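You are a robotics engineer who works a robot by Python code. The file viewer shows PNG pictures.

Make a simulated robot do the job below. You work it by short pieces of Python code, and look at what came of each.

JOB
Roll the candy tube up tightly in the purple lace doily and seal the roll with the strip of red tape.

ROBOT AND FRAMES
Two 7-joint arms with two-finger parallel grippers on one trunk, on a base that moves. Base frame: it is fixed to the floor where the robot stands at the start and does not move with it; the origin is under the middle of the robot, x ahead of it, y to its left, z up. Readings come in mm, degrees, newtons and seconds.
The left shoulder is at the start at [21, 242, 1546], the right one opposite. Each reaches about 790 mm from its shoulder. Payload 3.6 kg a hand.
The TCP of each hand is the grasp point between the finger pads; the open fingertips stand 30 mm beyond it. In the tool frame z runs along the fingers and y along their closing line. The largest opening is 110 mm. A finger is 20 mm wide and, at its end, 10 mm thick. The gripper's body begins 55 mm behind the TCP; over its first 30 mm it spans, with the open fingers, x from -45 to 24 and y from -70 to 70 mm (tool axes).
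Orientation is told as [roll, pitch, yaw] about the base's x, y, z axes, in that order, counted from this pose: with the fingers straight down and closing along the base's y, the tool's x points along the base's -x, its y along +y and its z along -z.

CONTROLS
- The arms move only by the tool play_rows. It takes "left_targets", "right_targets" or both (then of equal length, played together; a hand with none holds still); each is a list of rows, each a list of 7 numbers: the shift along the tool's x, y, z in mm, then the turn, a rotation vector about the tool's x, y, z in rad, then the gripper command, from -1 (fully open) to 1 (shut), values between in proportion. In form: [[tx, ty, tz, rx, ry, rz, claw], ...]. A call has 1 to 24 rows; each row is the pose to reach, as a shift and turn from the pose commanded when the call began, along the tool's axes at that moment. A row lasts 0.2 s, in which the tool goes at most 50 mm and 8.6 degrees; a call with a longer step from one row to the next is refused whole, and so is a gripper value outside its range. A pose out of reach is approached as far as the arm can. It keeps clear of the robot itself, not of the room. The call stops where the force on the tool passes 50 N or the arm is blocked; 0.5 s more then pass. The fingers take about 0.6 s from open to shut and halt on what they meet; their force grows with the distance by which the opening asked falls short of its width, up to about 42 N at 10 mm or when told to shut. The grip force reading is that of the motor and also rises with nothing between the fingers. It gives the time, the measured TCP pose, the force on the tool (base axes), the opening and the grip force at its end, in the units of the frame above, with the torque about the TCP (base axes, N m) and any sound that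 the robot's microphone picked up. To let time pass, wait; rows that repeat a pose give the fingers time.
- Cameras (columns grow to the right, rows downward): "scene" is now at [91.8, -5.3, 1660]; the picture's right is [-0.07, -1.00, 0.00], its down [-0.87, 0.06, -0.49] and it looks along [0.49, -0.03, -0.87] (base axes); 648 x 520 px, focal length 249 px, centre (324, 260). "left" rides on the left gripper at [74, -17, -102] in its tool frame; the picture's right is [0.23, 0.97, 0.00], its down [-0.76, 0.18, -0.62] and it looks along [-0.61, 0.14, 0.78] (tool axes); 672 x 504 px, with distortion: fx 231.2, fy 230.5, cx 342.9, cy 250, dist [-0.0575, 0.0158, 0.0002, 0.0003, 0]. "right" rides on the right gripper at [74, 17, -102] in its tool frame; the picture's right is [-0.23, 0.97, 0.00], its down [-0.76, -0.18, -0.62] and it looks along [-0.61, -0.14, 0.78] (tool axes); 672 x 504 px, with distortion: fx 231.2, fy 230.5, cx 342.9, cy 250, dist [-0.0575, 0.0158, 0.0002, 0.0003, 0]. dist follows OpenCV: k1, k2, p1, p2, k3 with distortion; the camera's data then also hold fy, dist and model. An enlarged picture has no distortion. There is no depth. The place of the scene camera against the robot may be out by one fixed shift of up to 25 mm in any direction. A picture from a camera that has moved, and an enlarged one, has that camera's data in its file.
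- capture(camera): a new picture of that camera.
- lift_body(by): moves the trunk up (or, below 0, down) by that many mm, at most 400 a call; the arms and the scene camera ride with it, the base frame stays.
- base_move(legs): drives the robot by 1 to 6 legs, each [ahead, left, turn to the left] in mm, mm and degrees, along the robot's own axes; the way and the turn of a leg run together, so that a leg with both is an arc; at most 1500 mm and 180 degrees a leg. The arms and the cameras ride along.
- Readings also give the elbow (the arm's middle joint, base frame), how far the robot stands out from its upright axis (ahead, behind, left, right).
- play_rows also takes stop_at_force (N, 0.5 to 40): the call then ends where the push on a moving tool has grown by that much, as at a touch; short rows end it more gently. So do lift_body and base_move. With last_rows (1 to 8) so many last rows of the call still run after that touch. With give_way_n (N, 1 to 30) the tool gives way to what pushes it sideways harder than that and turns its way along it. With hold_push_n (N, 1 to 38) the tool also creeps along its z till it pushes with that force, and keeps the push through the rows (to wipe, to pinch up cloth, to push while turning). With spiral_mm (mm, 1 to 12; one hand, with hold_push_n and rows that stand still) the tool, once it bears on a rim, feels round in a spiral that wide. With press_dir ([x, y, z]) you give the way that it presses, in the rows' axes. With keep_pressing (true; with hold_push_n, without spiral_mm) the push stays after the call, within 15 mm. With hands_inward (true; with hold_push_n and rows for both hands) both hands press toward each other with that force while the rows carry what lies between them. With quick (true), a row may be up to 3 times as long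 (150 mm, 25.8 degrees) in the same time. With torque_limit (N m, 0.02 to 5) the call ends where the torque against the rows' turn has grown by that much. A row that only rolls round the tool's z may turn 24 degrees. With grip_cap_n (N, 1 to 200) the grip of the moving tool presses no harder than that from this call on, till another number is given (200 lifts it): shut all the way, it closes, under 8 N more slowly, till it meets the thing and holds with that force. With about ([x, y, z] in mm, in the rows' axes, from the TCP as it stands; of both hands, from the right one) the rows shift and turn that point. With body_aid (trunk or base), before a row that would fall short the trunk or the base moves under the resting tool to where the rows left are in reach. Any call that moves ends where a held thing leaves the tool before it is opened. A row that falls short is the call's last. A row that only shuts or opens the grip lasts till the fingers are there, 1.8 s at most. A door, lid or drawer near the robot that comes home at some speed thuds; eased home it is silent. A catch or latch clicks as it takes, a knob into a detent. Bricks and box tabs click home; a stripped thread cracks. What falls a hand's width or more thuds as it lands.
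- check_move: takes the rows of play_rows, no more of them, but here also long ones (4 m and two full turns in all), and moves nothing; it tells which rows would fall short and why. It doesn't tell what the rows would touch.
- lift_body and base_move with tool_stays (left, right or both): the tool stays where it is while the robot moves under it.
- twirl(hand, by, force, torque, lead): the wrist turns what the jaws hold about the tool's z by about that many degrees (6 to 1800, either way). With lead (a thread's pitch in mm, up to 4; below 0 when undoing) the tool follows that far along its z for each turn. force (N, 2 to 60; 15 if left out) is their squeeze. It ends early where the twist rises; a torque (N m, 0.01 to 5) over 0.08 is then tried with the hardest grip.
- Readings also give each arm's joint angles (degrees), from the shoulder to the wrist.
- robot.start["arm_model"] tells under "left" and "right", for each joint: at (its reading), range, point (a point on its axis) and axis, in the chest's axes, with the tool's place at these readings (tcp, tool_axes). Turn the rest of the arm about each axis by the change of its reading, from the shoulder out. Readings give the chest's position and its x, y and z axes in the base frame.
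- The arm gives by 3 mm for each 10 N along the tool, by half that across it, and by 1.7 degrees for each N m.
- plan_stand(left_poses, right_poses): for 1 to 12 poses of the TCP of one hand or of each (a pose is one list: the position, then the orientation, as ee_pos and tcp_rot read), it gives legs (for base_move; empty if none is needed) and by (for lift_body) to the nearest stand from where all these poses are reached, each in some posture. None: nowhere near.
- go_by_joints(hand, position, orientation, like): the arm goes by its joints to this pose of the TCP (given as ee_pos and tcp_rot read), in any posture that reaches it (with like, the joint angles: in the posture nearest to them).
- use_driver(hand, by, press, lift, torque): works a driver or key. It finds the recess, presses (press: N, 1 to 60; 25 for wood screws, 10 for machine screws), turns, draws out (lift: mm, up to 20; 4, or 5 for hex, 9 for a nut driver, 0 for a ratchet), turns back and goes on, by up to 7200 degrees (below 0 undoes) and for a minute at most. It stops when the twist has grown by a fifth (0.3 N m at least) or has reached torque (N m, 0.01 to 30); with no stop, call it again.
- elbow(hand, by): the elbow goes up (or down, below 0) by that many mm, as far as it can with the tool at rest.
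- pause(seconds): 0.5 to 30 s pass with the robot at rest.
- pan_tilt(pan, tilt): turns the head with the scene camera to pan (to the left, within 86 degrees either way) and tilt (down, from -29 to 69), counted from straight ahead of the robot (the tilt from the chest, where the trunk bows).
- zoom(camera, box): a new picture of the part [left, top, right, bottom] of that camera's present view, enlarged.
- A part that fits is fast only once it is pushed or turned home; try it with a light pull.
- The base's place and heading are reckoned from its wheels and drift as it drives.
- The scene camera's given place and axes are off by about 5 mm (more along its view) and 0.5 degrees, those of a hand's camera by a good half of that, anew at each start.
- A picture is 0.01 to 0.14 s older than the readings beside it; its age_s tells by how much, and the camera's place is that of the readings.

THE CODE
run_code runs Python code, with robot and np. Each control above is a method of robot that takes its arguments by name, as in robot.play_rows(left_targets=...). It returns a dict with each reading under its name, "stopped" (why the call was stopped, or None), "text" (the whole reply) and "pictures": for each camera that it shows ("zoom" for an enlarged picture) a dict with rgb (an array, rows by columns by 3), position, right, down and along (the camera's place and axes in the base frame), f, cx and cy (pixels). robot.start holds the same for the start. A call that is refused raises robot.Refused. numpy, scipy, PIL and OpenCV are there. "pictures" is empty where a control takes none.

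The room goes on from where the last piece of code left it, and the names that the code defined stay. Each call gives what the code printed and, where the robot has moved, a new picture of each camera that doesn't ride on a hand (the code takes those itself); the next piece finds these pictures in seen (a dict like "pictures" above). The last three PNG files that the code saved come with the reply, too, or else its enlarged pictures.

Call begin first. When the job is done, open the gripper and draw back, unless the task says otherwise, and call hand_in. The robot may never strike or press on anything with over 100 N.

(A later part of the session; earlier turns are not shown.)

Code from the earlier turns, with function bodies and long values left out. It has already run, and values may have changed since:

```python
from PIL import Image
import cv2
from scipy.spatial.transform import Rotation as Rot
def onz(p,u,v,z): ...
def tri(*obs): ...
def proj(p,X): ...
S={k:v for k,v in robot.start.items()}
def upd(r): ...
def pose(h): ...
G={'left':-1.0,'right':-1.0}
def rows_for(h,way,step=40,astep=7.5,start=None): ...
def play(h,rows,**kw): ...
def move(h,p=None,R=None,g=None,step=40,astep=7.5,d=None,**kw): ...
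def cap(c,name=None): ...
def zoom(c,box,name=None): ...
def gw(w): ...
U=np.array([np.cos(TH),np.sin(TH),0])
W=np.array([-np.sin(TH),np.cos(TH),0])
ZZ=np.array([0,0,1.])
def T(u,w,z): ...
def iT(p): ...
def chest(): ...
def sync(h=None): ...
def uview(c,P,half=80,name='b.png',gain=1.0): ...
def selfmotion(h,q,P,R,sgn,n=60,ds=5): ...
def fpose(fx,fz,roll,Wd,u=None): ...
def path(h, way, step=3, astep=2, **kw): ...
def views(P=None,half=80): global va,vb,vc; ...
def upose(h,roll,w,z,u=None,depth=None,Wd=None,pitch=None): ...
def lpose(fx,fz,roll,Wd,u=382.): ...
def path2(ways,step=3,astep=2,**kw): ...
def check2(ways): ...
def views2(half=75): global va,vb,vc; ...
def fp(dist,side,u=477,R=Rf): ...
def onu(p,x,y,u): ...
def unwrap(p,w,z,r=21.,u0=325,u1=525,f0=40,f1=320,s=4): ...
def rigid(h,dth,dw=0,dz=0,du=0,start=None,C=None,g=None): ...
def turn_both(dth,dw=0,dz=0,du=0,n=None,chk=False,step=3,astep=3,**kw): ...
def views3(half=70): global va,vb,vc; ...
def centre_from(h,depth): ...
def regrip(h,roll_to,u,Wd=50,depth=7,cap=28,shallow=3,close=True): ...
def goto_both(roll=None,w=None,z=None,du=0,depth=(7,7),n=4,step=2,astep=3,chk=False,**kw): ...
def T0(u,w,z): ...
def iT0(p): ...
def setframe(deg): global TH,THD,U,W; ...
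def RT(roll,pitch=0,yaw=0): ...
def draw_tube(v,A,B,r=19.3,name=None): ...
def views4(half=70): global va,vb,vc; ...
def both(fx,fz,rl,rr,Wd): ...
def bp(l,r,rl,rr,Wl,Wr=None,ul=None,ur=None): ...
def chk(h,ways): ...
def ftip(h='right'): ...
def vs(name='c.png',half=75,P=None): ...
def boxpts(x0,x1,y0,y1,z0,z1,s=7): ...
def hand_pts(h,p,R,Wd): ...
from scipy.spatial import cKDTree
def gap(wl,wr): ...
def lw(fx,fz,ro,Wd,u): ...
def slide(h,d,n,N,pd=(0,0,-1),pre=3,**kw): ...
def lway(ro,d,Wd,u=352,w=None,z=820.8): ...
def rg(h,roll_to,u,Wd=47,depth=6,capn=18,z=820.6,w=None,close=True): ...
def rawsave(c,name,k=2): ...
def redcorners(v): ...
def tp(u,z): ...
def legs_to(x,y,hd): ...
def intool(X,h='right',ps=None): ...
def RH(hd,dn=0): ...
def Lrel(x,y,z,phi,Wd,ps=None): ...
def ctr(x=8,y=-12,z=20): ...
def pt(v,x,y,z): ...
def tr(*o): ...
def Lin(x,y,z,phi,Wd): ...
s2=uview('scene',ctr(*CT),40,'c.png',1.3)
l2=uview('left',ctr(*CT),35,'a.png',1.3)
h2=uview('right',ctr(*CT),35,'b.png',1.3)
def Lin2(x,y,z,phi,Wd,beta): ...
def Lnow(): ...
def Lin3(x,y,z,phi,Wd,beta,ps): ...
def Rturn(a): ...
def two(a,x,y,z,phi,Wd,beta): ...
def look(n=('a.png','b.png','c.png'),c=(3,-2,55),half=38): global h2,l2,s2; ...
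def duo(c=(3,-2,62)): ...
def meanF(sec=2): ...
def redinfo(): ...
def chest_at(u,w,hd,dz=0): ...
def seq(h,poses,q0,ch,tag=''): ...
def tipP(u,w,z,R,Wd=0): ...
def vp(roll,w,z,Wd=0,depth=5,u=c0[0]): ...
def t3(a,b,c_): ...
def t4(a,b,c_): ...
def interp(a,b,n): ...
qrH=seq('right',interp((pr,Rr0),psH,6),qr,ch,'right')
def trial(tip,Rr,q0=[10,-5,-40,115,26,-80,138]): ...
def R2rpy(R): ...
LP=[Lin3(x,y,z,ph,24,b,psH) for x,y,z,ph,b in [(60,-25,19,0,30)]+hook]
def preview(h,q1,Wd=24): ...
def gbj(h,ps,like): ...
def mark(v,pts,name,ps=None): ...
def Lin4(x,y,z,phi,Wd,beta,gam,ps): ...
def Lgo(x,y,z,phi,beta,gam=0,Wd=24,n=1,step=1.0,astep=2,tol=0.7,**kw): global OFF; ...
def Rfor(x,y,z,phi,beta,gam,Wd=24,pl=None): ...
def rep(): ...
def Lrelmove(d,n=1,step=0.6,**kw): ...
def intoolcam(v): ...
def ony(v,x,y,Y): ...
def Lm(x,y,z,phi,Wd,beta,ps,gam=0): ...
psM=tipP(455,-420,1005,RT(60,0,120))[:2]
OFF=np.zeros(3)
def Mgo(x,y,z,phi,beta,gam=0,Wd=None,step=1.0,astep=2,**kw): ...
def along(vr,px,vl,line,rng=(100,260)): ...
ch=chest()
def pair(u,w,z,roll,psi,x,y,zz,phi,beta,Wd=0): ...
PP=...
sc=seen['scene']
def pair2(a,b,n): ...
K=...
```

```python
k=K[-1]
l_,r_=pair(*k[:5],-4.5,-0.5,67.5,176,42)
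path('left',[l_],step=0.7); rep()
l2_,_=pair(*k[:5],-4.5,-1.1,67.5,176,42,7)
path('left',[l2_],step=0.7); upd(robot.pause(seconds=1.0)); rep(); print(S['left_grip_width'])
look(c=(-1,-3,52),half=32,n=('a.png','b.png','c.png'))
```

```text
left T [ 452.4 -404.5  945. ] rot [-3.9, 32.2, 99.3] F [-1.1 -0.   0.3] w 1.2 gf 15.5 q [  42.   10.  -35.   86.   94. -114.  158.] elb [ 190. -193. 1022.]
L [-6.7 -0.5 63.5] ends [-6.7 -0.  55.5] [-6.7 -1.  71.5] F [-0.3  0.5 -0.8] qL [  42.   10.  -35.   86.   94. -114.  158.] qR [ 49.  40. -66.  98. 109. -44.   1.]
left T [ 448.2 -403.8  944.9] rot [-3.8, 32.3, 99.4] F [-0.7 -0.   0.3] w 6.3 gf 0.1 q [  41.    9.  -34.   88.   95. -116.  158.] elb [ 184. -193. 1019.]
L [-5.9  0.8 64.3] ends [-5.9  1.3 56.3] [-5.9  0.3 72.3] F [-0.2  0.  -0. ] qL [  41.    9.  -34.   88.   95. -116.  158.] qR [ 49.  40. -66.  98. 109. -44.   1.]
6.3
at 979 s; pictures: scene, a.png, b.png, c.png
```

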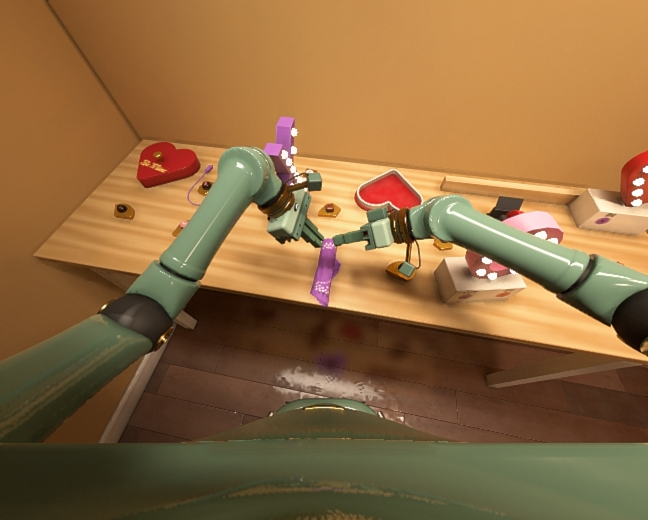

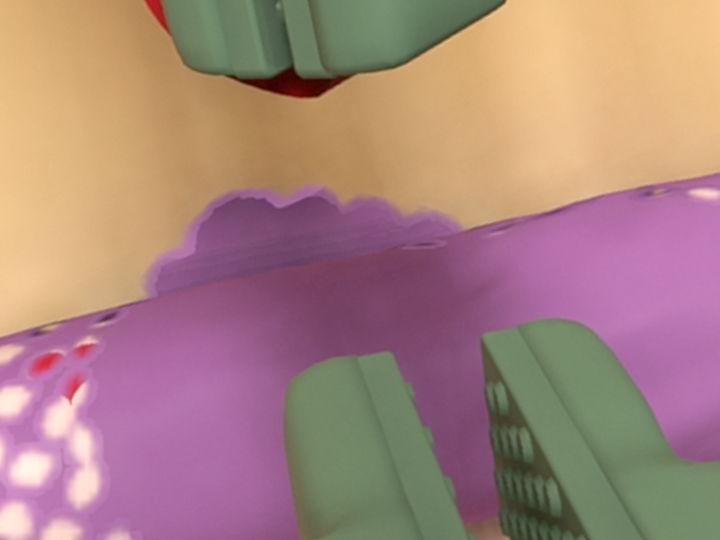

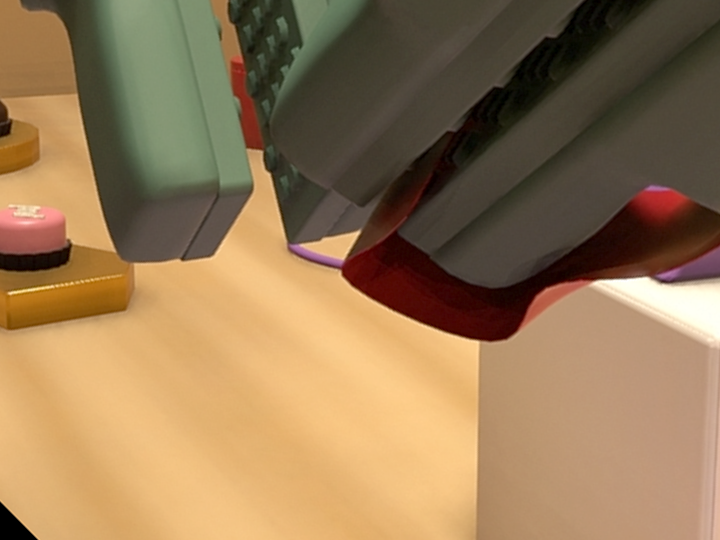

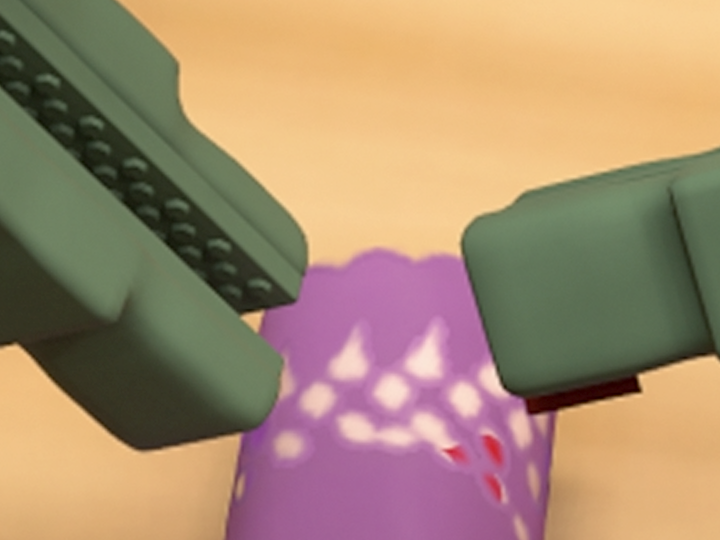

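```python
sync()
move('left',d=30*W+45*ZZ-15*U,step=8)
path('right',[tipP(452,-445,970,RT(60,0,80)),(*psM,1.0)],step=6,astep=4)
PS=pose('right')
A=Lm(-50,-25,16,0,10,20,psM)
ways=[Lm(-50,-10,70,150,10,5,psM),Lm(-50,-25,55,100,10,5,psM),Lm(-50,-30,35,50,10,12,psM),A]
print([gap(w_,(*PS,1.0)) for w_ in ways])
for k_ in (ways[:2],ways[2:]): path('left',k_,step=8,astep=5)
rep()
look(c=(-8,-12,19),half=26)
```

```text
left T [ 432.9 -372.7  988.8] rot [-3.8, 32.3, 99.4] F [ 0.2  0.7 -0.3] w 6.3 gf 0.2 q [  44.   17.  -34.   96.  106. -120.  167.] elb [ 187. -152. 1036.]
right T [ 456.2 -445.7 1020.8] rot [-41.2, -48.7, 152.4] F [ 0.1  0.4 -0.6] w 1.5 gf 21.9 q [ 52.  35. -58. 102. 103. -54. -52.] elb [ 307. -856. 1085.]
[48.2, 42.6, 41.9, 41.4]
left T [ 435.4 -350.4 1057.8] rot [-41.9, -20.0, 37.8] F [0.4 0.2 0. ] w 8.9 gf 0.1 q [  36.   23.  -28.  120.   81. -102.   89.] elb [ 145. -124. 1019.]
left T [ 450.2 -387.5 1085.3] rot [9.9, -30.0, -77.1] F [ 0.   0.1 -0.3] w 8.9 gf 0.0 q [  58.   18.  -40.  101.  109. -120.    4.] elb [ 231. -139. 1092.]
L [-50.  -24.   20.1] ends [-50.  -24.   28.1] [-50.  -24.   12.1] F [-0.3 -0.1 -0.1] qL [  58.   18.  -40.  101.  109. -120.    4.] qR [ 52.  35. -58. 102. 103. -54. -52.]
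at 995 s; pictures: scene, a.png, b.png, c.png
```

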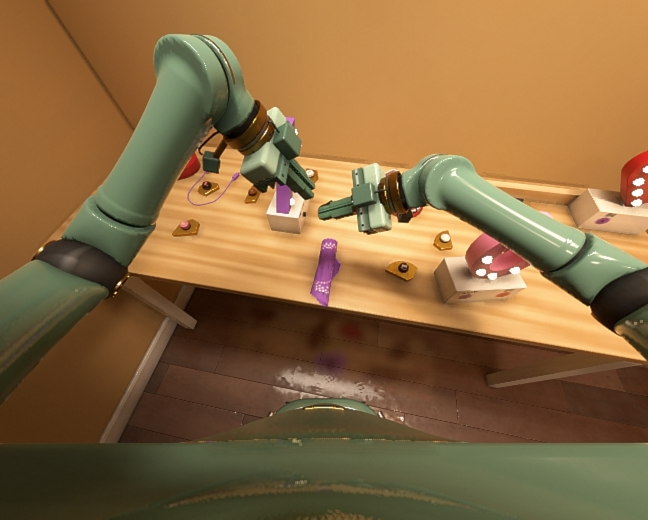

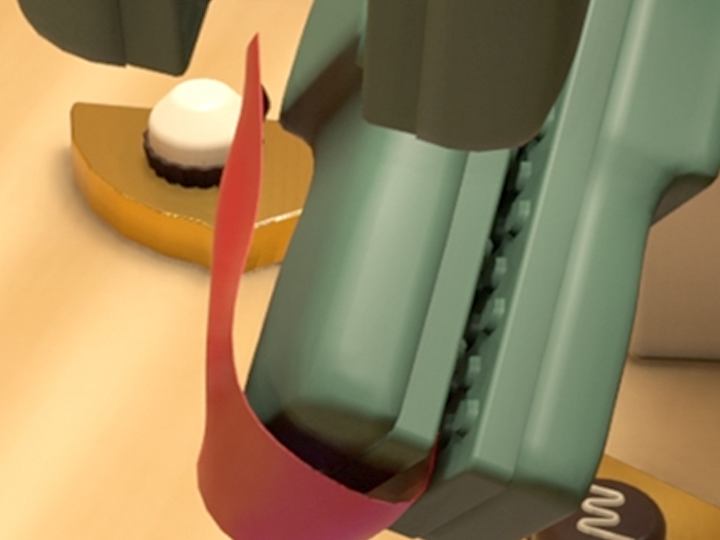

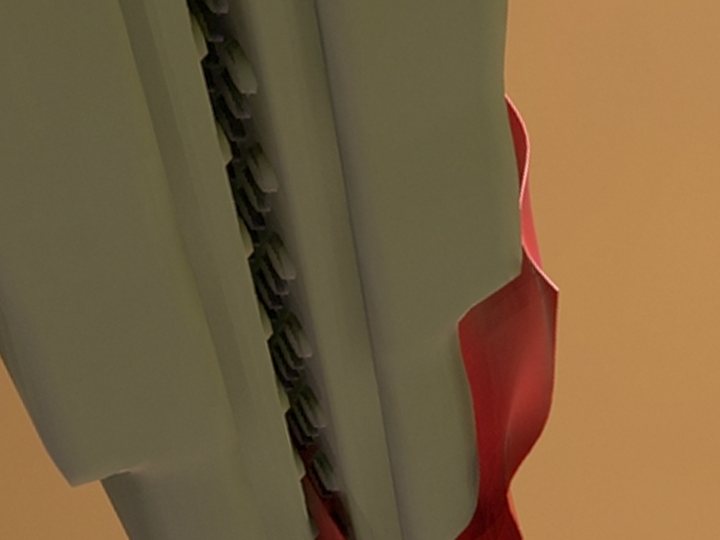

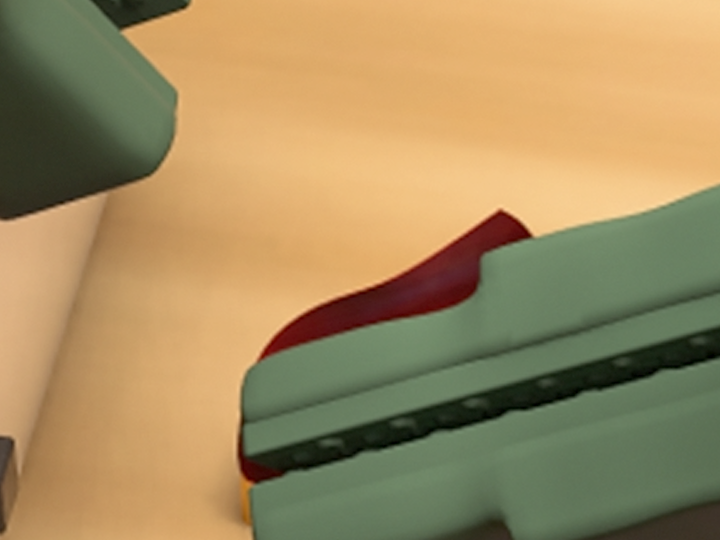

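```python
PS=pose('right'); P=PS[0]+PS[1]@np.array([-8,-16,16.])
p0,R0_=pose('left')
t=[(p0+PS[1]@np.array(d,float),R0_,gw(10)) for d in [(-5,-45,-25),(-5,45,-25)]]
chk('left',t); print([gap(x,(*PS,1.0)) for x in t])
for x in t:
    hp=np.array([iT(y) for y in hand_pts('left',x[0],x[1],10)[::3]]); print(hp.max(0).round(),hp.min(0).round())
path('left',t[:1],step=8); upd(robot.pause(seconds=0.5)); m1=intoolcam(uview('left',P,28,'a.png',1.4))
path('left',t[1:],step=8); upd(robot.pause(seconds=0.5)); m2=intoolcam(uview('left',P,28,'b.png',1.4))
m3=intoolcam(uview('right',P,28,'c.png',1.5))
print(m1['position'].round(),m2['position'].round())
```

```text
every row is in reach
[41.4, 37.5]
[ 546. -247. 1328.] [ 403. -419. 1088.]
[ 468. -269. 1289.] [ 325. -441. 1049.]
left T [ 485.8 -395.2 1121.5] rot [9.7, -30.0, -77.0] F [ 0.4 -0.2 -0.5] w 8.9 gf 0.2 q [  65.   14.  -39.   91.  111. -123.    2.] elb [ 259. -160. 1122.]
left T [ 409.2 -417.8 1083.2] rot [9.8, -30.0, -77.0] F [-0.3  0.1 -0.7] w 8.9 gf 0.1 q [  56.   18.  -43.  111.  107. -120.   12.] elb [ 223. -139. 1081.]
[-184. -102.   71.] [-184.  -14.   70.]
at 1001 s; pictures: scene, a.png, b.png, c.png
```

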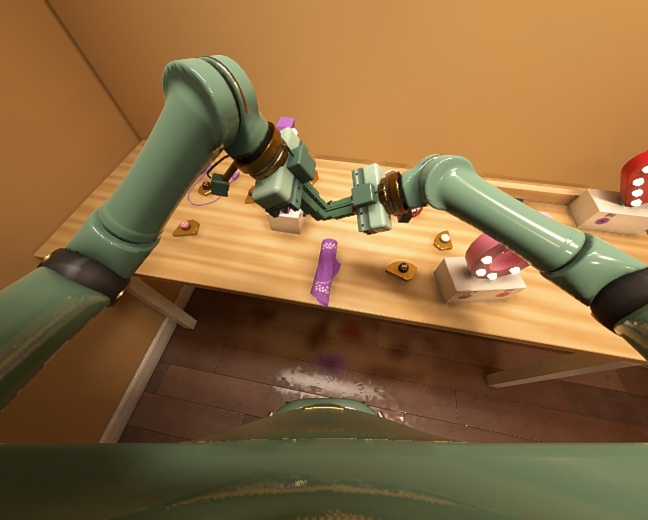

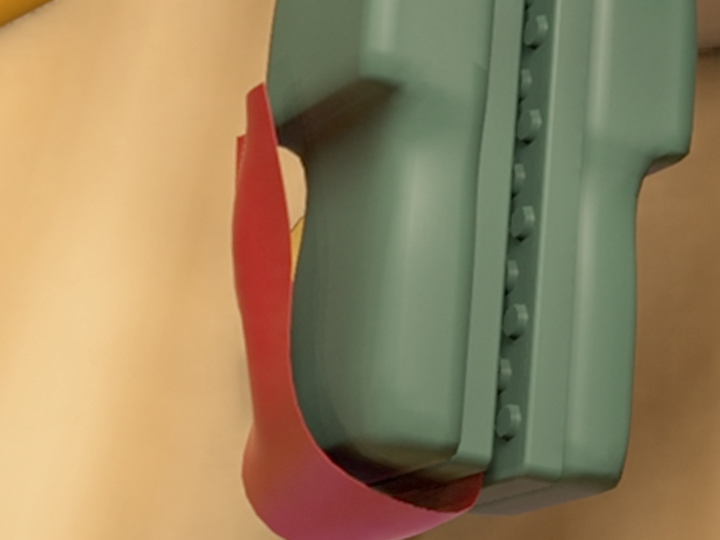

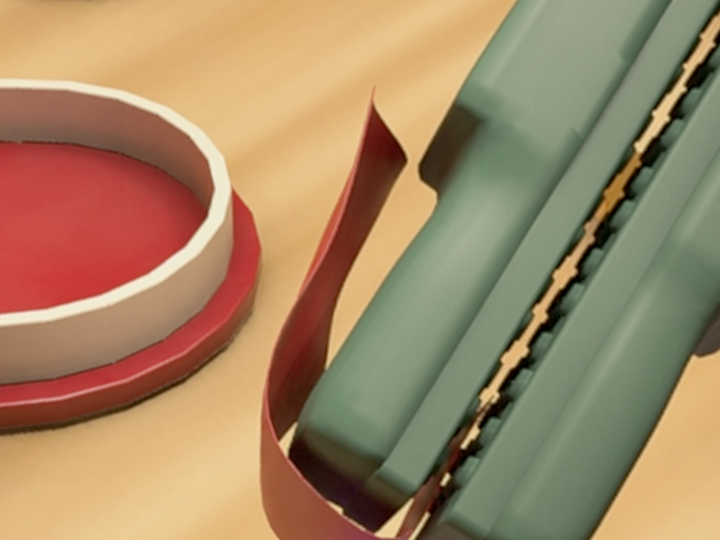

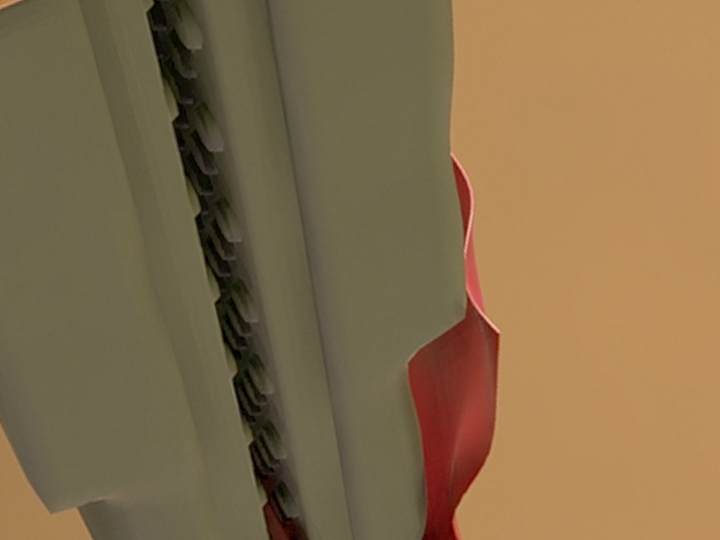

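```python
for n_,a,b in [('end -x',(263,84),(375,86)),('end +x',(238,137),(407,161)),('step -x',(398,85),(476,118)),('pad tip -x',(460,456),(381,474)),('step +x',(277,145),(419,172))]:
    print(n_,tri((m1,*a),(m2,*b)))
print(tri((m1,238,137),(m2,407,161),(m3,498,333)))
# -x edge: points of m1's edge matched with m2's edge
e2=np.array([(375,86),(366,130),(352,180),(330,235),(305,290),(280,345),(268,390),(268,420),(280,452),(305,485),(340,512),(380,533)],float)
from scipy.interpolate import interp1d
E2=interp1d(np.arange(len(e2)),e2,axis=0)(np.linspace(0,len(e2)-1,400))
for a in [(272,120),(283,190),(290,260),(290,330),(296,400),(320,450),(370,487),(440,512)]:
    best=min(((sum(tri((m1,*a),(m2,*b))[1]),tuple(b)) for b in E2[::4])); print(a,np.round(best[1]),tri((m1,*a),(m2,*best[1])))
```

```text
end -x (array([ -2.1, -23.1,   0.4]), [0.3, 0.3])
end +x (array([ 14.1, -17.9,  -1. ]), [0.7, 0.7])
step -x (array([ -9.3, -14.7,   0.7]), [0.1, 0.1])
pad tip -x (array([-8.4, -6.3, 29.1]), [0.2, 0.2])
step +x (array([  9.1, -16.4,   0.9]), [0.5, 0.5])
(array([ 12.8, -17.8,  -0.5]), [0.9, 0.7, 0.8])
(272, 120) [366. 130.] (array([ -1.4, -21.8,   3.4]), [0.1, 0.1])
(283, 190) [347. 191.] (array([ -1.6, -20.4,   8.9]), [0.0, 0.0])
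(290, 260) [322. 252.] (array([ -2. , -19.4,  14.6]), [0.0, 0.0])
(290, 330) [295. 313.] (array([ -1.6, -18.6,  20. ]), [0.1, 0.1])
(296, 400) [270. 383.] (array([ -0.9, -17.3,  25.6]), [0.1, 0.1])
(320, 450) [273. 432.] (array([ -1.3, -15. ,  29.1]), [0.0, 0.0])
(370, 487) [310. 489.] (array([ -0.8, -10.1,  31.3]), [0.0, 0.0])
(440, 512) [330. 504.] (array([-9.9, -8.5, 33.8]), [0.4, 0.4])
at 1001 s; pictures: none, as the robot has not moved
```

```python
BP=np.array([[0,0,-1],[0,-1,0],[-1,0,0]],float).T
def Lp(x,y,z,phi,Wd,beta,gam,ps):
    """(x,y,z): inner pad's tip corner on the side toward the tape's start, in right tool coords"""
    A=Rot.from_euler('x',-phi,degrees=True).as_matrix()@Rot.from_euler('y',gam,degrees=True).as_matrix()@BP@Rot.from_euler('x',beta,degrees=True).as_matrix()
    R=ps[1]@A; c=ps[0]+ps[1]@np.array([x,y,z],float)
    return (c+R@np.array([10,Wd/2,-30.]),R,gw(Wd) if Wd>0 else 1.0)
def Lw(u,w,z,R,Wd=0): return (T(u,w,z)+R@np.array([10,Wd/2,-30.]),R,gw(Wd) if Wd>0 else 1.0)
def Lc():
    p,R=pose('left'); return p+R@np.array([-10,-S['left_grip_width']/2,30.])
ch=chest()
psP=tipP(470,-400,1000,RT(55,0,-55))[:2]
U1=[(45,-25,8,0,15),(8,-17,8,0,15),(8,-24,11,15,10),(8,-30,19,45,5),(8,-33,30,80,0),(8,-31,44,112,0),(8,-23,57,142,0),(8,-10,66,168,0),(8,0,68,185,0)]
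LA=[Lp(x,y,z,ph,0,b,-15,psP) for x,y,z,ph,b in U1]
def pairP(u,w,z,roll,psi,x,y,zz,phi,beta,gam=-15):
    ps=tipP(u,w,z,RT(roll,0,psi)); return (Lp(x,y,zz,phi,0,beta,gam,ps[:2]),ps)
PB=[pairP(465,-425,975,55,-48,8,8,67,205,0),pairP(462,-445,945,55,-40,8,17,64,235,0),pairP(460,-460,915,52,-33,8,24,59,265,0)]
PC=[(Lw(458,-434,885,RT(-10,-58,180)),tipP(460,-471,882,RT(50,0,-15))),(Lw(460,-436,843,RT(10,-58,180)),tipP(462,-473,838,RT(50,0,0)))]
seq('left',LA+[p[0] for p in PB+PC],[5,-3,-28,127,17,-75,145],ch,'L'); seq('right',[psP]+[p[1] for p in PB+PC],qrH,ch,'R')
print([gap(a,(*psP,1.0)) for a in LA],[gap(*p) for p in PB+PC])
for l_,r_ in PB+PC:
    print(iT(l_[0]+l_[1]@np.array([-10,0,30.])).round(),[iT(l_[1][:,i]).round(2) for i in range(3)])
```

```text
L
  [9, 9, -21, 132, 52, -76, 148] e0 m12@4 elb[33, -217, 950] wr[258, -289, 1118]
  [11, 6, -23, 124, 49, -70, 143] e0 m20@4 elb[47, -230, 951] wr[286, -304, 1097]
  [17, 14, -25, 121, 63, -73, 132] e0 m23@4 elb[71, -183, 965] wr[304, -284, 1104]
  [27, 21, -31, 117, 78, -82, 110] e0 m27@4 elb[110, -140, 993] wr[334, -270, 1124]
  [38, 24, -39, 114, 84, -95, 89] e0 m30@4 elb[150, -122, 1024] wr[353, -284, 1151]
  [42, 26, -44, 115, 82, -100, 66] e0 m29@4 elb[161, -112, 1038] wr[353, -294, 1158]
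  [45, 28, -48, 116, 76, -101, 42] e0 m28@4 elb[167, -103, 1049] wr[347, -302, 1158]
  [47, 30, -52, 117, 69, -98, 20] e0 m27@4 elb[168, -93, 1059] wr[342, -304, 1156]
  [48, 32, -55, 117, 63, -94, 4] e0 m27@4 elb[169, -86, 1066] wr[339, -304, 1153]
  [46, 30, -65, 119, 39, -87, -5] e0 m25@4 elb[162, -95, 1052] wr[307, -339, 1108]
  [47, 30, -81, 116, 10, -79, -15] e0 m28@4 elb[165, -100, 1050] wr[277, -367, 1045]
  [50, 27, -95, 108, -13, -76, -20] e0 m36@4 elb[176, -110, 1052] wr[260, -378, 980]
  [60, 21, -101, 107, 16, -87, -50] e0 m37@4 elb[221, -138, 1080] wr[277, -412, 1008]
  [57, 11, -104, 94, 20, -99, -58] e0 m34@2 elb[227, -189, 1061] wr[279, -458, 966]
R
  [70, 34, -79, 97, 106, -44, 124] e0 m47@4 elb[350, -843, 1144] wr[470, -580, 1126]
  [65, 37, -78, 98, 107, -43, 112] e0 m46@4 elb[335, -862, 1130] wr[465, -605, 1101]
  [60, 39, -76, 97, 108, -43, 98] e0 m47@4 elb[320, -874, 1113] wr[462, -625, 1071]
  [58, 40, -76, 95, 106, -44, 90] e0 m49@4 elb[314, -877, 1106] wr[460, -633, 1050]
  [54, 39, -75, 92, 105, -45, 68] e0 m52@4 elb[305, -874, 1091] wr[460, -640, 1023]
  [48, 35, -71, 84, 107, -45, 44] e0 m57@5 elb[293, -860, 1066] wr[462, -642, 979]
[37.2, 1.7, 1.4, 9.5, 17.8, 21.6, 26.6, 33.1, 35.2] [31.2, 25.8, 20.9, 16.9, 16.1]
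[ 466. -388.  963.] [array([ 0.13,  0.98, -0.12]), array([0.67, 0.  , 0.74]), array([ 0.73, -0.18, -0.66])]
[ 467. -407.  940.] [array([0.31, 0.9 , 0.32]), array([ 0.37, -0.42,  0.83]), array([ 0.88, -0.14, -0.46])]
[ 466. -422.  916.] [array([0.31, 0.65, 0.7 ]), array([ 0.05, -0.74,  0.67]), array([ 0.95, -0.17, -0.26])]
[ 458. -434.  885.] [array([0.53, 0.15, 0.84]), array([-0.  , -0.98,  0.17]), array([ 0.85, -0.09, -0.52])]
[ 460. -436.  843.] [array([ 0.53, -0.15,  0.84]), array([-0.  , -0.98, -0.17]), array([ 0.85,  0.09, -0.52])]
at 1001 s; pictures: none, as the robot has not moved
```

```python
sync()
pw=T(385,-355,1045)
ways=[(pw,LP[i][1],gw(8)) for i in (11,9,7,6,5)]+[(pw,LA[0][1],gw(8))]
pr=(*pose('right'),1.0); print([gap(w_,pr) for w_ in ways])
spin=[tipP(470,-425,1005,RT(58,0,y)) for y in (80,40,0,-30,-55)]
print([gap(ways[-1],s_) for s_ in spin])
for k in (ways[:1],ways[1:4],ways[4:]):
    r=path('left',k,step=12,astep=6)
    if r['stopped']: break
for k in (spin[:2],spin[2:4],spin[4:]+[(*psP,1.0)]):
    r=path('right',k,step=8,astep=5)
    if r['stopped']: break
PS=pose('right')
def Pgo(x,y,z,phi,beta,gam=-15,Wd=None,step=1.0,astep=2,**kw):
    Wd=(1-G['left'])*55 if Wd is None else Wd
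    r=play('left',rows_for('left',[Lp(*(np.array([x,y,z],float)+OFF),phi,Wd,beta,gam,PS)],step,astep),**kw)
    if r['stopped']: print('STOP',r['stopped'][:100]); sync('left')
    upd(robot.pause(seconds=0.5))
    print('corner',intool(Lc()),'F',(pose('right')[1].T@np.array(S['left_mean force'])).round(1),'w',S['left_grip_width'],'qL',np.round(S['left_joint angles']))
OFF[:]=0
Pgo(26,-16,8,0,10,Wd=8,step=4)
look(c=(12,-17,4),half=26)
```

```text
[59.9, 60.1, 58.0, 58.9, 60.7, 60.3]
[72.4, 73.9, 72.4, 75.8, 74.6]
left T [ 386.  -354.9 1044.1] rot [30.2, -30.1, -77.0] F [-0.3 -0.5  0.2] w 8.9 gf 0.1 q [  32.   26.  -32.  130.   79. -109.    0.] elb [ 119. -114. 1012.]
left T [ 383.2 -355.  1043.5] rot [-49.3, -3.6, 57.9] F [-0.5  0.2 -0.4] w 8.9 gf 0.1 q [  19.   14.  -18.  132.   74. -110.  110.] elb [  79. -177.  970.]
left T [ 383.3 -353.8 1043.5] rot [-58.3, 46.8, 90.3] F [ 0.4 -0.1 -0.2] w 8.9 gf 0.0 q [  2.  -4.  -4. 134.  65. -90. 134.] elb [   7. -282.  944.]
right T [ 470.5 -448.7 1020.7] rot [50.5, -33.0, 37.4] F [-0.3  0.2  0.3] w 1.5 gf 22.0 q [ 61.  37. -68.  98. 108. -50.  25.] elb [ 328. -860. 1117.]
right T [ 470.1 -449.2 1021.1] rot [54.3, 24.7, -3.8] F [ 0.4 -0.5  0.7] w 1.5 gf 21.4 q [ 69.  39. -79.  99. 112. -42.  91.] elb [ 337. -867. 1146.]
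right T [ 471.2 -423.2 1017.5] rot [39.1, 41.7, -26.4] F [ 0.1 -0.2 -0.5] w 1.5 gf 21.8 q [ 75.  34. -86.  96. 109. -40. 122.] elb [ 360. -841. 1165.]
corner [ 26.2 -15.6   9.9] F [ 0.1 -0.2  0.1] w 8.9 qL [  9.  -4. -12. 126.  60. -89. 138.]
at 1023 s; pictures: scene, a.png, b.png, c.png
```

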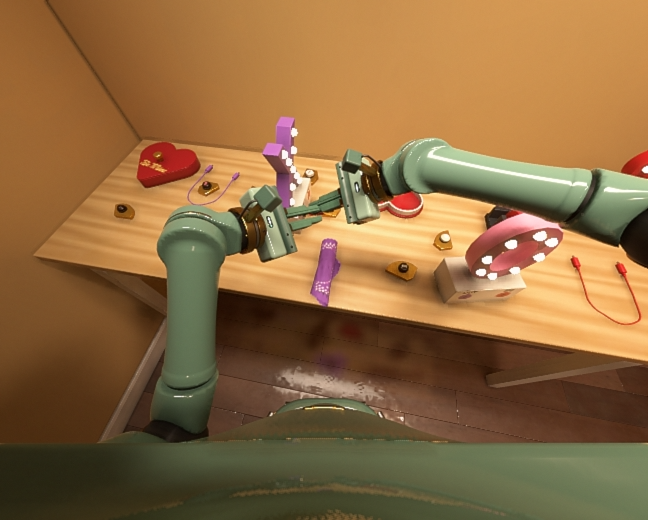

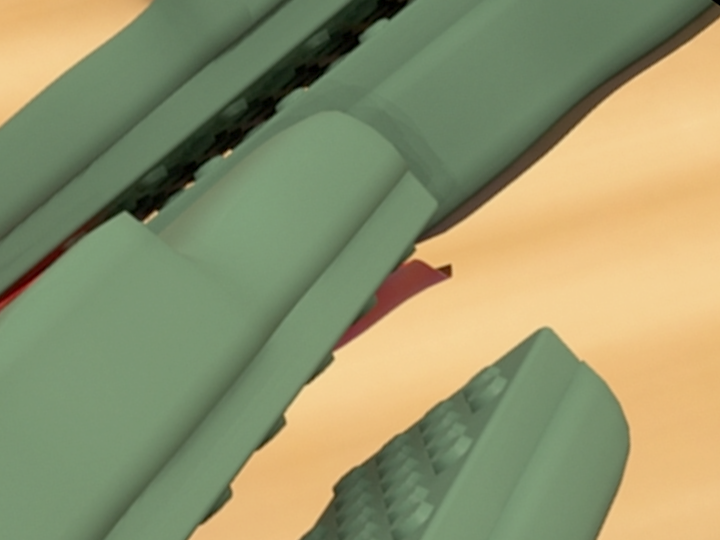

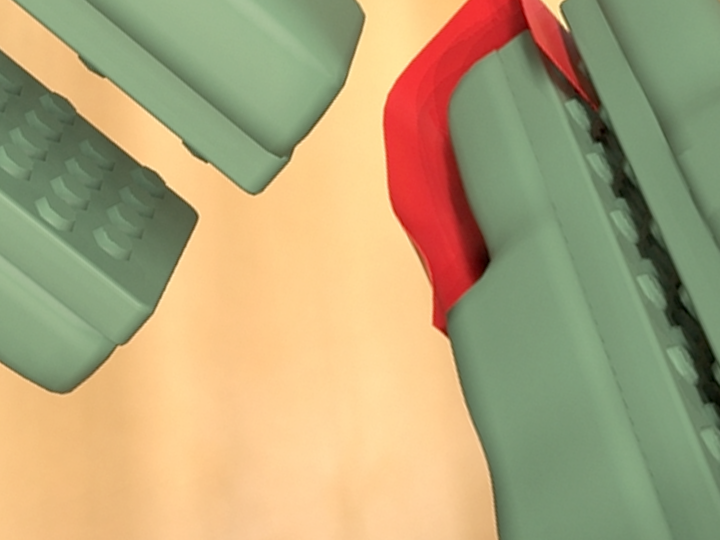

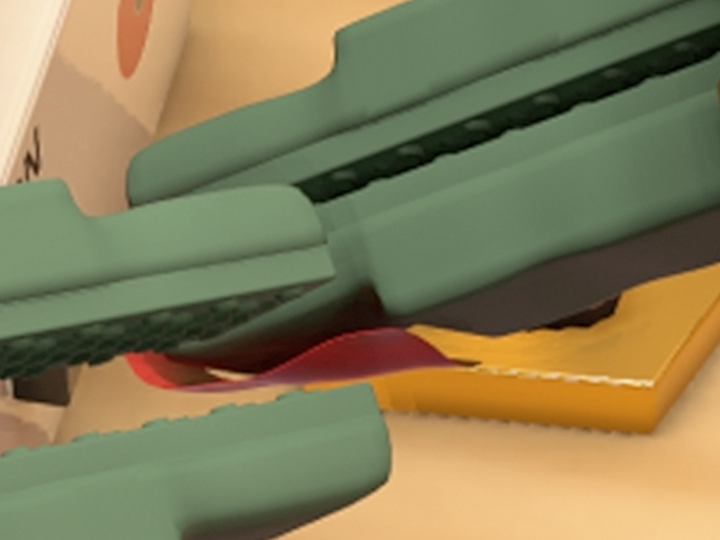

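```python
tr((l2,415,261),(h2,434,323)); tr((s2,410,327),(h2,434,323)); tr((s2,410,327),(l2,415,261))
print('step'); tr((s2,385,312),(h2,448,313))
print('-x corner'); tr((s2,478,364),(l2,452,264))
print('pad corner'); tr((l2,437,207),(h2,257,193)); tr((s2,333,276),(h2,257,193)); p,R=pose('left'); print(intool(p+R@np.array([8.5,-5,30])))
# another left view from the -y side
PS=pose('right'); P=PS[0]+PS[1]@np.array([8,-16,12.])
m1=intoolcam(uview('left',P,28,'a.png',1.4))
t=Lp(20,-50,25,0,8,35,-10,PS); chk('left',[t]); print(gap(t,(*PS,1.0)))
```

```text
[  4.9 -17.1   2.6] [1.6, 1.6]
[ -0.2 -19.2   9. ] [2.0, 2.0]
[  4.5 -20.3   3.1] [2.1, 2.1]
step
[ -0.6 -17.5  10.9] [0.9, 0.9]
-x corner
[ -9.  -22.2   4. ] [2.6, 2.6]
pad corner
[ 25.9 -16.5  -5.5] [1.4, 1.4]
[ 21.9 -18.6   1.9] [1.3, 1.3]
[ 31.1 -15.2  -7.9]
every row is in reach
32.8
at 1023 s; pictures: scene, a.png
```

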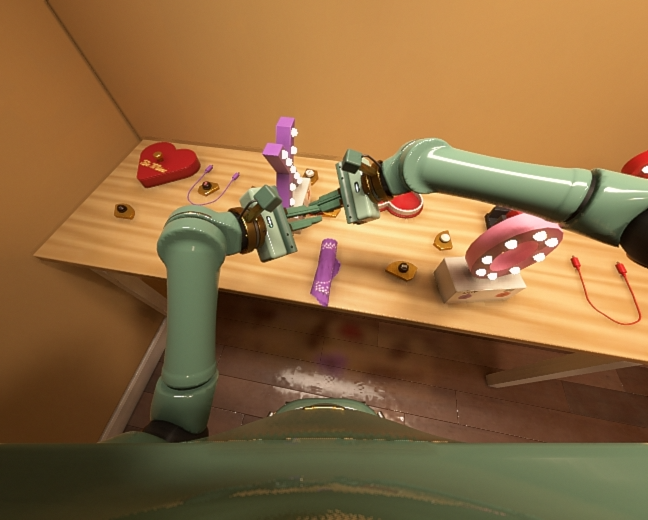

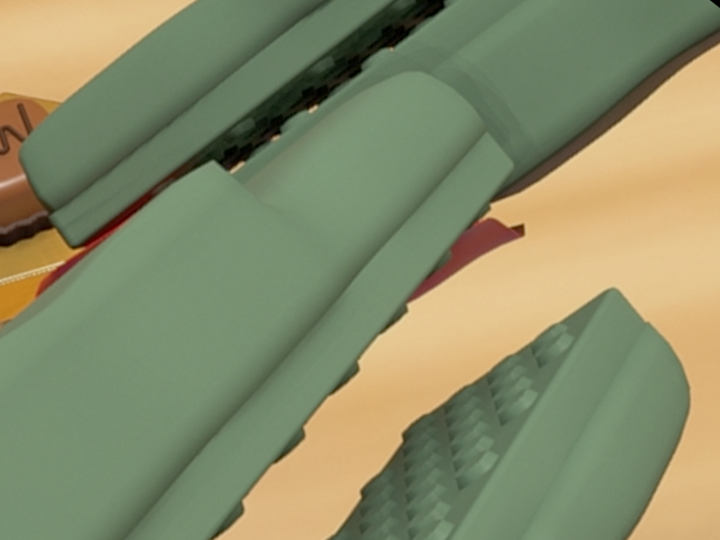

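```python
path('left',[Lp(35,-30,15,0,8,20,-12,PS),t],step=5,astep=3); upd(robot.pause(seconds=0.5))
m1=intoolcam(uview('left',P,28,'a.png',1.5))
t2=(t[0]+PS[1]@np.array([-50,-12,10.]),t[1],t[2]); chk('left',[t2]); print(gap(t2,(*PS,1.0)))
path('left',[t2],step=5); upd(robot.pause(seconds=0.5))
m2=intoolcam(uview('left',P,28,'b.png',1.5)); print(m1['position'].round(),m2['position'].round())
```

```text
left T [ 387.8 -410.9 1000.9] rot [-75.3, 43.0, 94.8] F [ 0.1 -0.   0.1] w 8.9 gf 0.0 q [-11.  -3. -25. 127.  15. -40. 131.] elb [ -61. -300.  951.]
every row is in reach
41.4
left T [ 406.  -429.8  955.9] rot [-75.3, 43.2, 94.9] F [-0.4 -0.6  0.1] w 8.9 gf 0.0 q [ -8.  -3. -27. 115.   8. -30. 132.] elb [ -46. -298.  948.]
[ 147. -117.  -35.] [  98. -127.  -25.]
at 1030 s; pictures: scene, a.png, b.png
```

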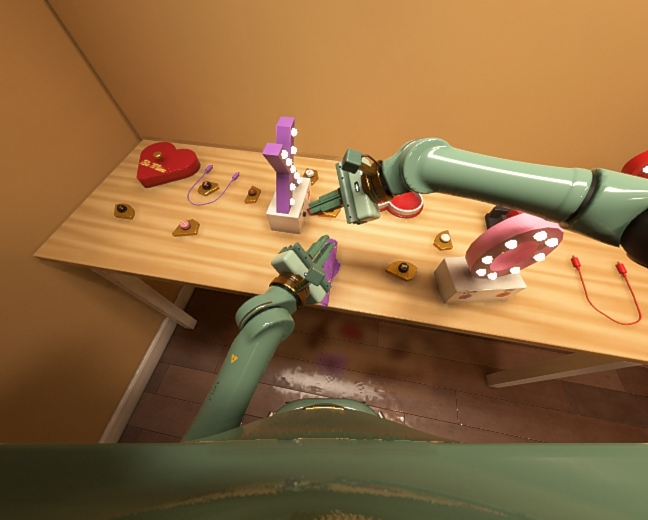

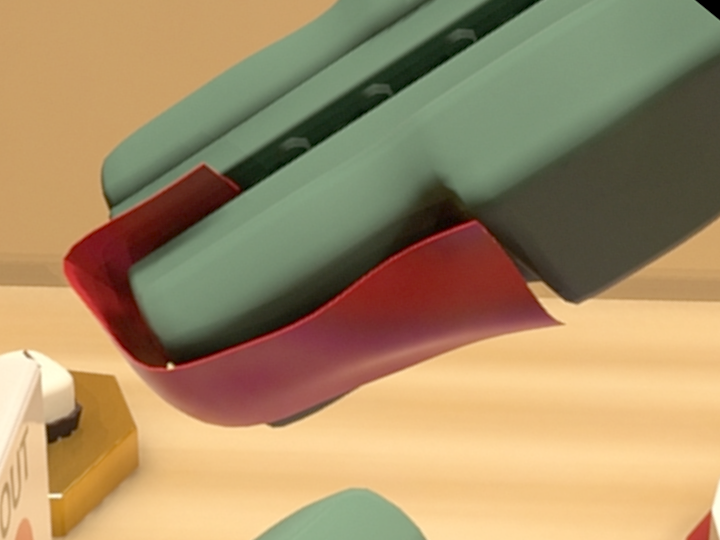

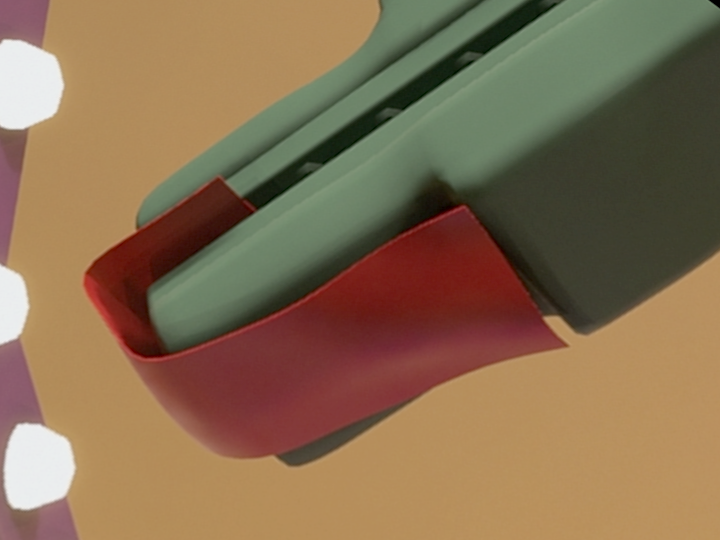

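```python
for n_,a,b in [('end +x',(476,221),(466,206)),('end -x',(564,323),(569,346)),('held +x',(205,165),(220,177)),('step +x',(462,203),(452,188)),('step -x',(575,302),(583,333)),('pad tip +x',(130,270),(148,292)),('loop+x',(65,263),(85,277)),('loop +x2',(165,368),(160,358))]:
    print(n_,tri((m1,*a),(m2,*b)))
```

```text
end +x (array([ 10.4, -19.6,   1.4]), [0.1, 0.1])
end -x (array([ -6.4, -20.8,   2.6]), [0.2, 0.2])
held +x (array([14.5, -3.8, 18.8]), [0.1, 0.1])
step +x (array([ 11.5, -18.3,   1.6]), [0.2, 0.2])
step -x (array([ -8.4, -18.4,   1.6]), [0.2, 0.2])
pad tip +x (array([ 9.8, -4.9, 30.1]), [0.2, 0.2])
loop+x (array([14.2, -4.1, 33.3]), [0.1, 0.1])
loop +x2 (array([ 13.3, -17.8,  28. ]), [0.1, 0.1])
at 1030 s; pictures: none, as the robot has not moved
```

```python
path('left',[(T(380,-360,1020),t[1],gw(8))],step=10)
def rview(c=(8,-15,14),half=22):
    p,R=pose('right'); q=cap('right'); x,y=proj(q,p+R@np.array(c,float))[0]; h=half*q['f']/130
    z=zoom('right',[x-h,y-h,x+h,y+h]); im=(255*(z['rgb']/255.)**(1/1.3)).astype(np.uint8)
    return cv2.resize(im,(360,360),interpolation=cv2.INTER_AREA)
ims=[rview()]
for y in (-20,20,70,120):
    s_=tipP(470,-425,1005,RT(58,0,y)); print(gap((*pose('left'),gw(8)),s_),end=' ')
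    path('right',[s_],step=6,astep=4); upd(robot.pause(seconds=1.0)); ims.append(rview())
upd(robot.pause(seconds=5.0)); ims.append(rview())
Image.fromarray(np.vstack([np.hstack(ims[:3]),np.hstack(ims[3:])])).save('a.png')
```

```text
left T [ 379.2 -359.4 1019.1] rot [-75.2, 43.1, 94.8] F [0.4 0.  0.4] w 8.9 gf 0.1 q [ -9.   8. -21. 133.  21. -44. 139.] elb [ -62. -238.  949.]
70.7 right T [ 472.1 -449.  1020. ] rot [56.4, 16.8, 2.2] F [-0.2 -0.1  0.4] w 1.5 gf 21.5 q [ 67.  38. -77.  98. 112. -43.  82.] elb [ 341. -866. 1140.]
65.8 right T [ 470.5 -449.3 1021.3] rot [56.0, -16.7, 24.3] F [-0.4 -0.2 -0.4] w 1.5 gf 21.5 q [ 63.  37. -70.  98. 109. -48.  44.] elb [ 331. -861. 1127.]
68.6 right T [ 470.7 -449.3 1021.6] rot [28.7, -52.8, 68.7] F [-0.6 -0.3  0. ] w 1.5 gf 22.4 q [ 59.  36. -65.  98. 107. -52.  -4.] elb [ 324. -857. 1108.]
65.7 right T [ 472.2 -450.3 1021.1] rot [-38.4, -47.3, 150.2] F [ 0.5  0.1 -0.6] w 1.5 gf 22.2 q [ 55.  34. -59.  99. 105. -57. -52.] elb [ 318. -855. 1093.]
at 1052 s; pictures: scene, a.png
```

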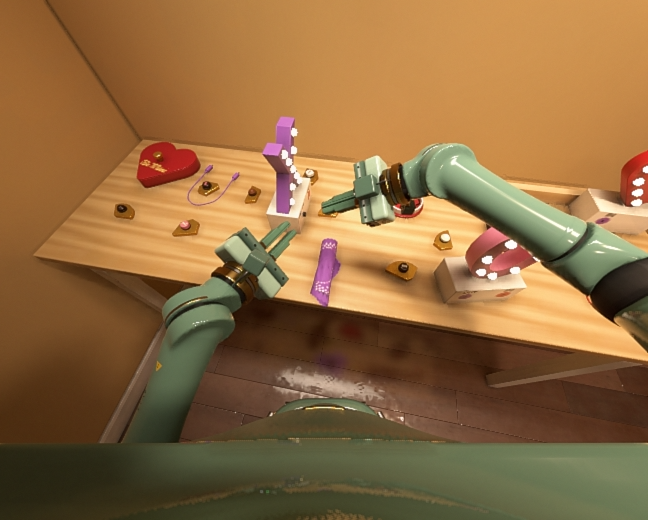

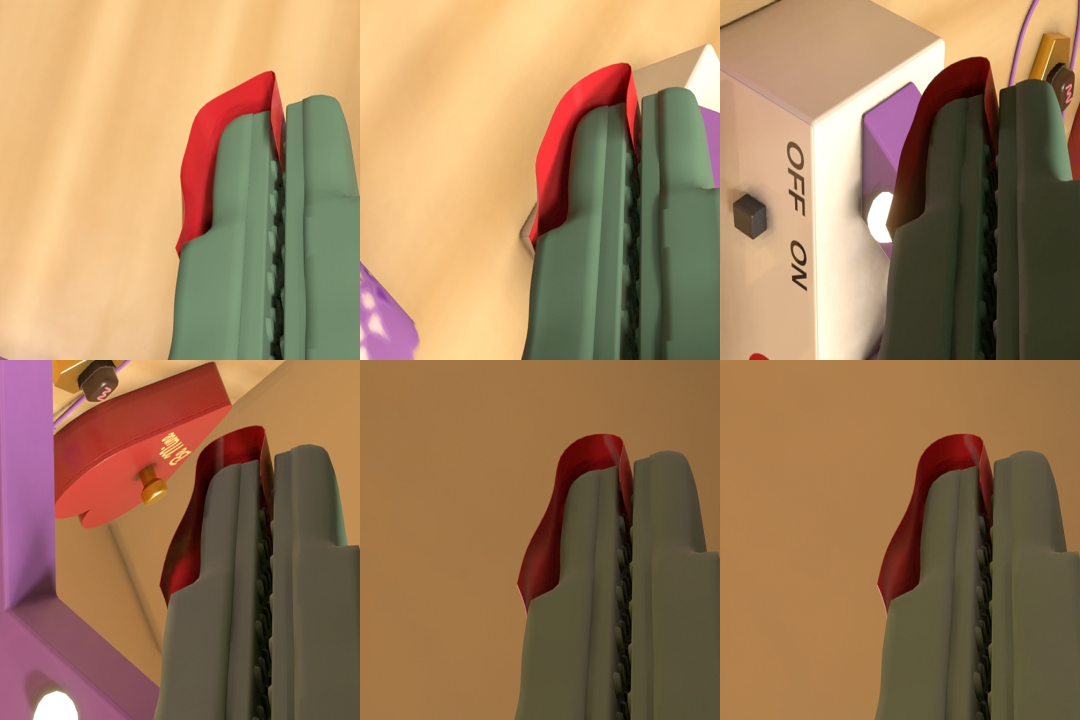

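```python
def curve(v1_,e1,v2_,e2,off=(0,0,0)):
    e2=np.array(e2,float);E2=interp1d(np.arange(len(e2)),e2,axis=0)(np.linspace(0,len(e2)-1,200))
    for a in e1:
        best=min(((sum(tri((v1_,*a),(v2_,*b))[1]),tuple(b)) for b in E2)); X,e=tri((v1_,*a),(v2_,*best[1])); print(a,np.round(best[1]),(X-np.array(off)).round(1),e)
curve(m1,[(476,221),(420,243),(360,280),(310,315),(250,342),(200,360),(165,368),(130,352),(95,305)],m2,[(466,206),(400,236),(350,270),(300,300),(240,330),(200,347),(160,358),(130,352),(105,318),(85,277)],(1.5,-3.3,0))
```

```text
(476, 221) [466. 206.] [  8.9 -16.3   1.4] [0.1, 0.1]
(420, 243) [415. 229.] [  9.1 -15.4   5.9] [0.0, 0.0]
(360, 280) [355. 267.] [  9.5 -15.6  11.3] [0.0, 0.0]
(310, 315) [301. 300.] [ 10.6 -16.7  15.7] [0.0, 0.0]
(250, 342) [244. 328.] [ 10.9 -16.   20.9] [0.0, 0.0]
(200, 360) [196. 348.] [ 11.2 -15.2  25.2] [0.0, 0.0]
(165, 368) [161. 358.] [ 11.7 -14.4  28. ] [0.0, 0.0]
(130, 352) [136. 353.] [ 10.1 -10.   31.3] [0.0, 0.0]
(95, 305) [136. 353.] [-1.6  5.4 38.8] [0.0, 0.0]
at 1052 s; pictures: none, as the robot has not moved
```

```python
psP=tipP(470,-400,1000,RT(60,0,-66))[:2]
A=Lp(30,-24,25,0,7,40,0,psP)
pl=(*pose('left'),gw(8))
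spin=[tipP(470,-425,1005,RT(58,0,y)) for y in (70,20,-30,-60)]+[(*psP,1.0)]
print([gap(pl,s_) for s_ in spin],gap(A,(*psP,1.0)))
for k in (spin[:2],spin[2:]):
    r=path('right',k,step=8,astep=5)
    if r['stopped']: break
PS=pose('right'); chk('left',[A,Lp(10,-15,25,0,7,40,0,PS)])
OFF[:]=0
Pgo(30,-24,25,0,40,0,Wd=7,step=5)
Pgo(16,-16,25,0,40,0,step=2)
look(c=(10,-14,17),half=24)
```

```text
[68.7, 65.9, 69.3, 65.7, 55.3] 23.3
right T [ 471.1 -449.9 1019.9] rot [56.2, -17.1, 24.1] F [ 0.  -0.3 -0.1] w 1.5 gf 22.2 q [ 63.  38. -71.  98. 109. -47.  44.] elb [ 332. -864. 1126.]
right T [ 471.9 -425.5 1014.2] rot [35.2, 52.1, -35.2] F [ 0.1  0.9 -0.4] w 1.5 gf 21.7 q [ 71.  35. -84.  96. 114. -35. 124.] elb [ 349. -851. 1153.]
every row is in reach
corner [ 28.5 -25.3  25.2] F [-0.1 -0.2 -0.1] w 8.2 qL [  1.  -2. -29. 130.  12. -70. 145.]
corner [ 14.1 -16.4  26.4] F [ 0.   0.1 -0.3] w 8.2 qL [  3.  -3. -29. 127.  11. -68. 144.]
at 1066 s; pictures: scene, a.png, b.png, c.png
```

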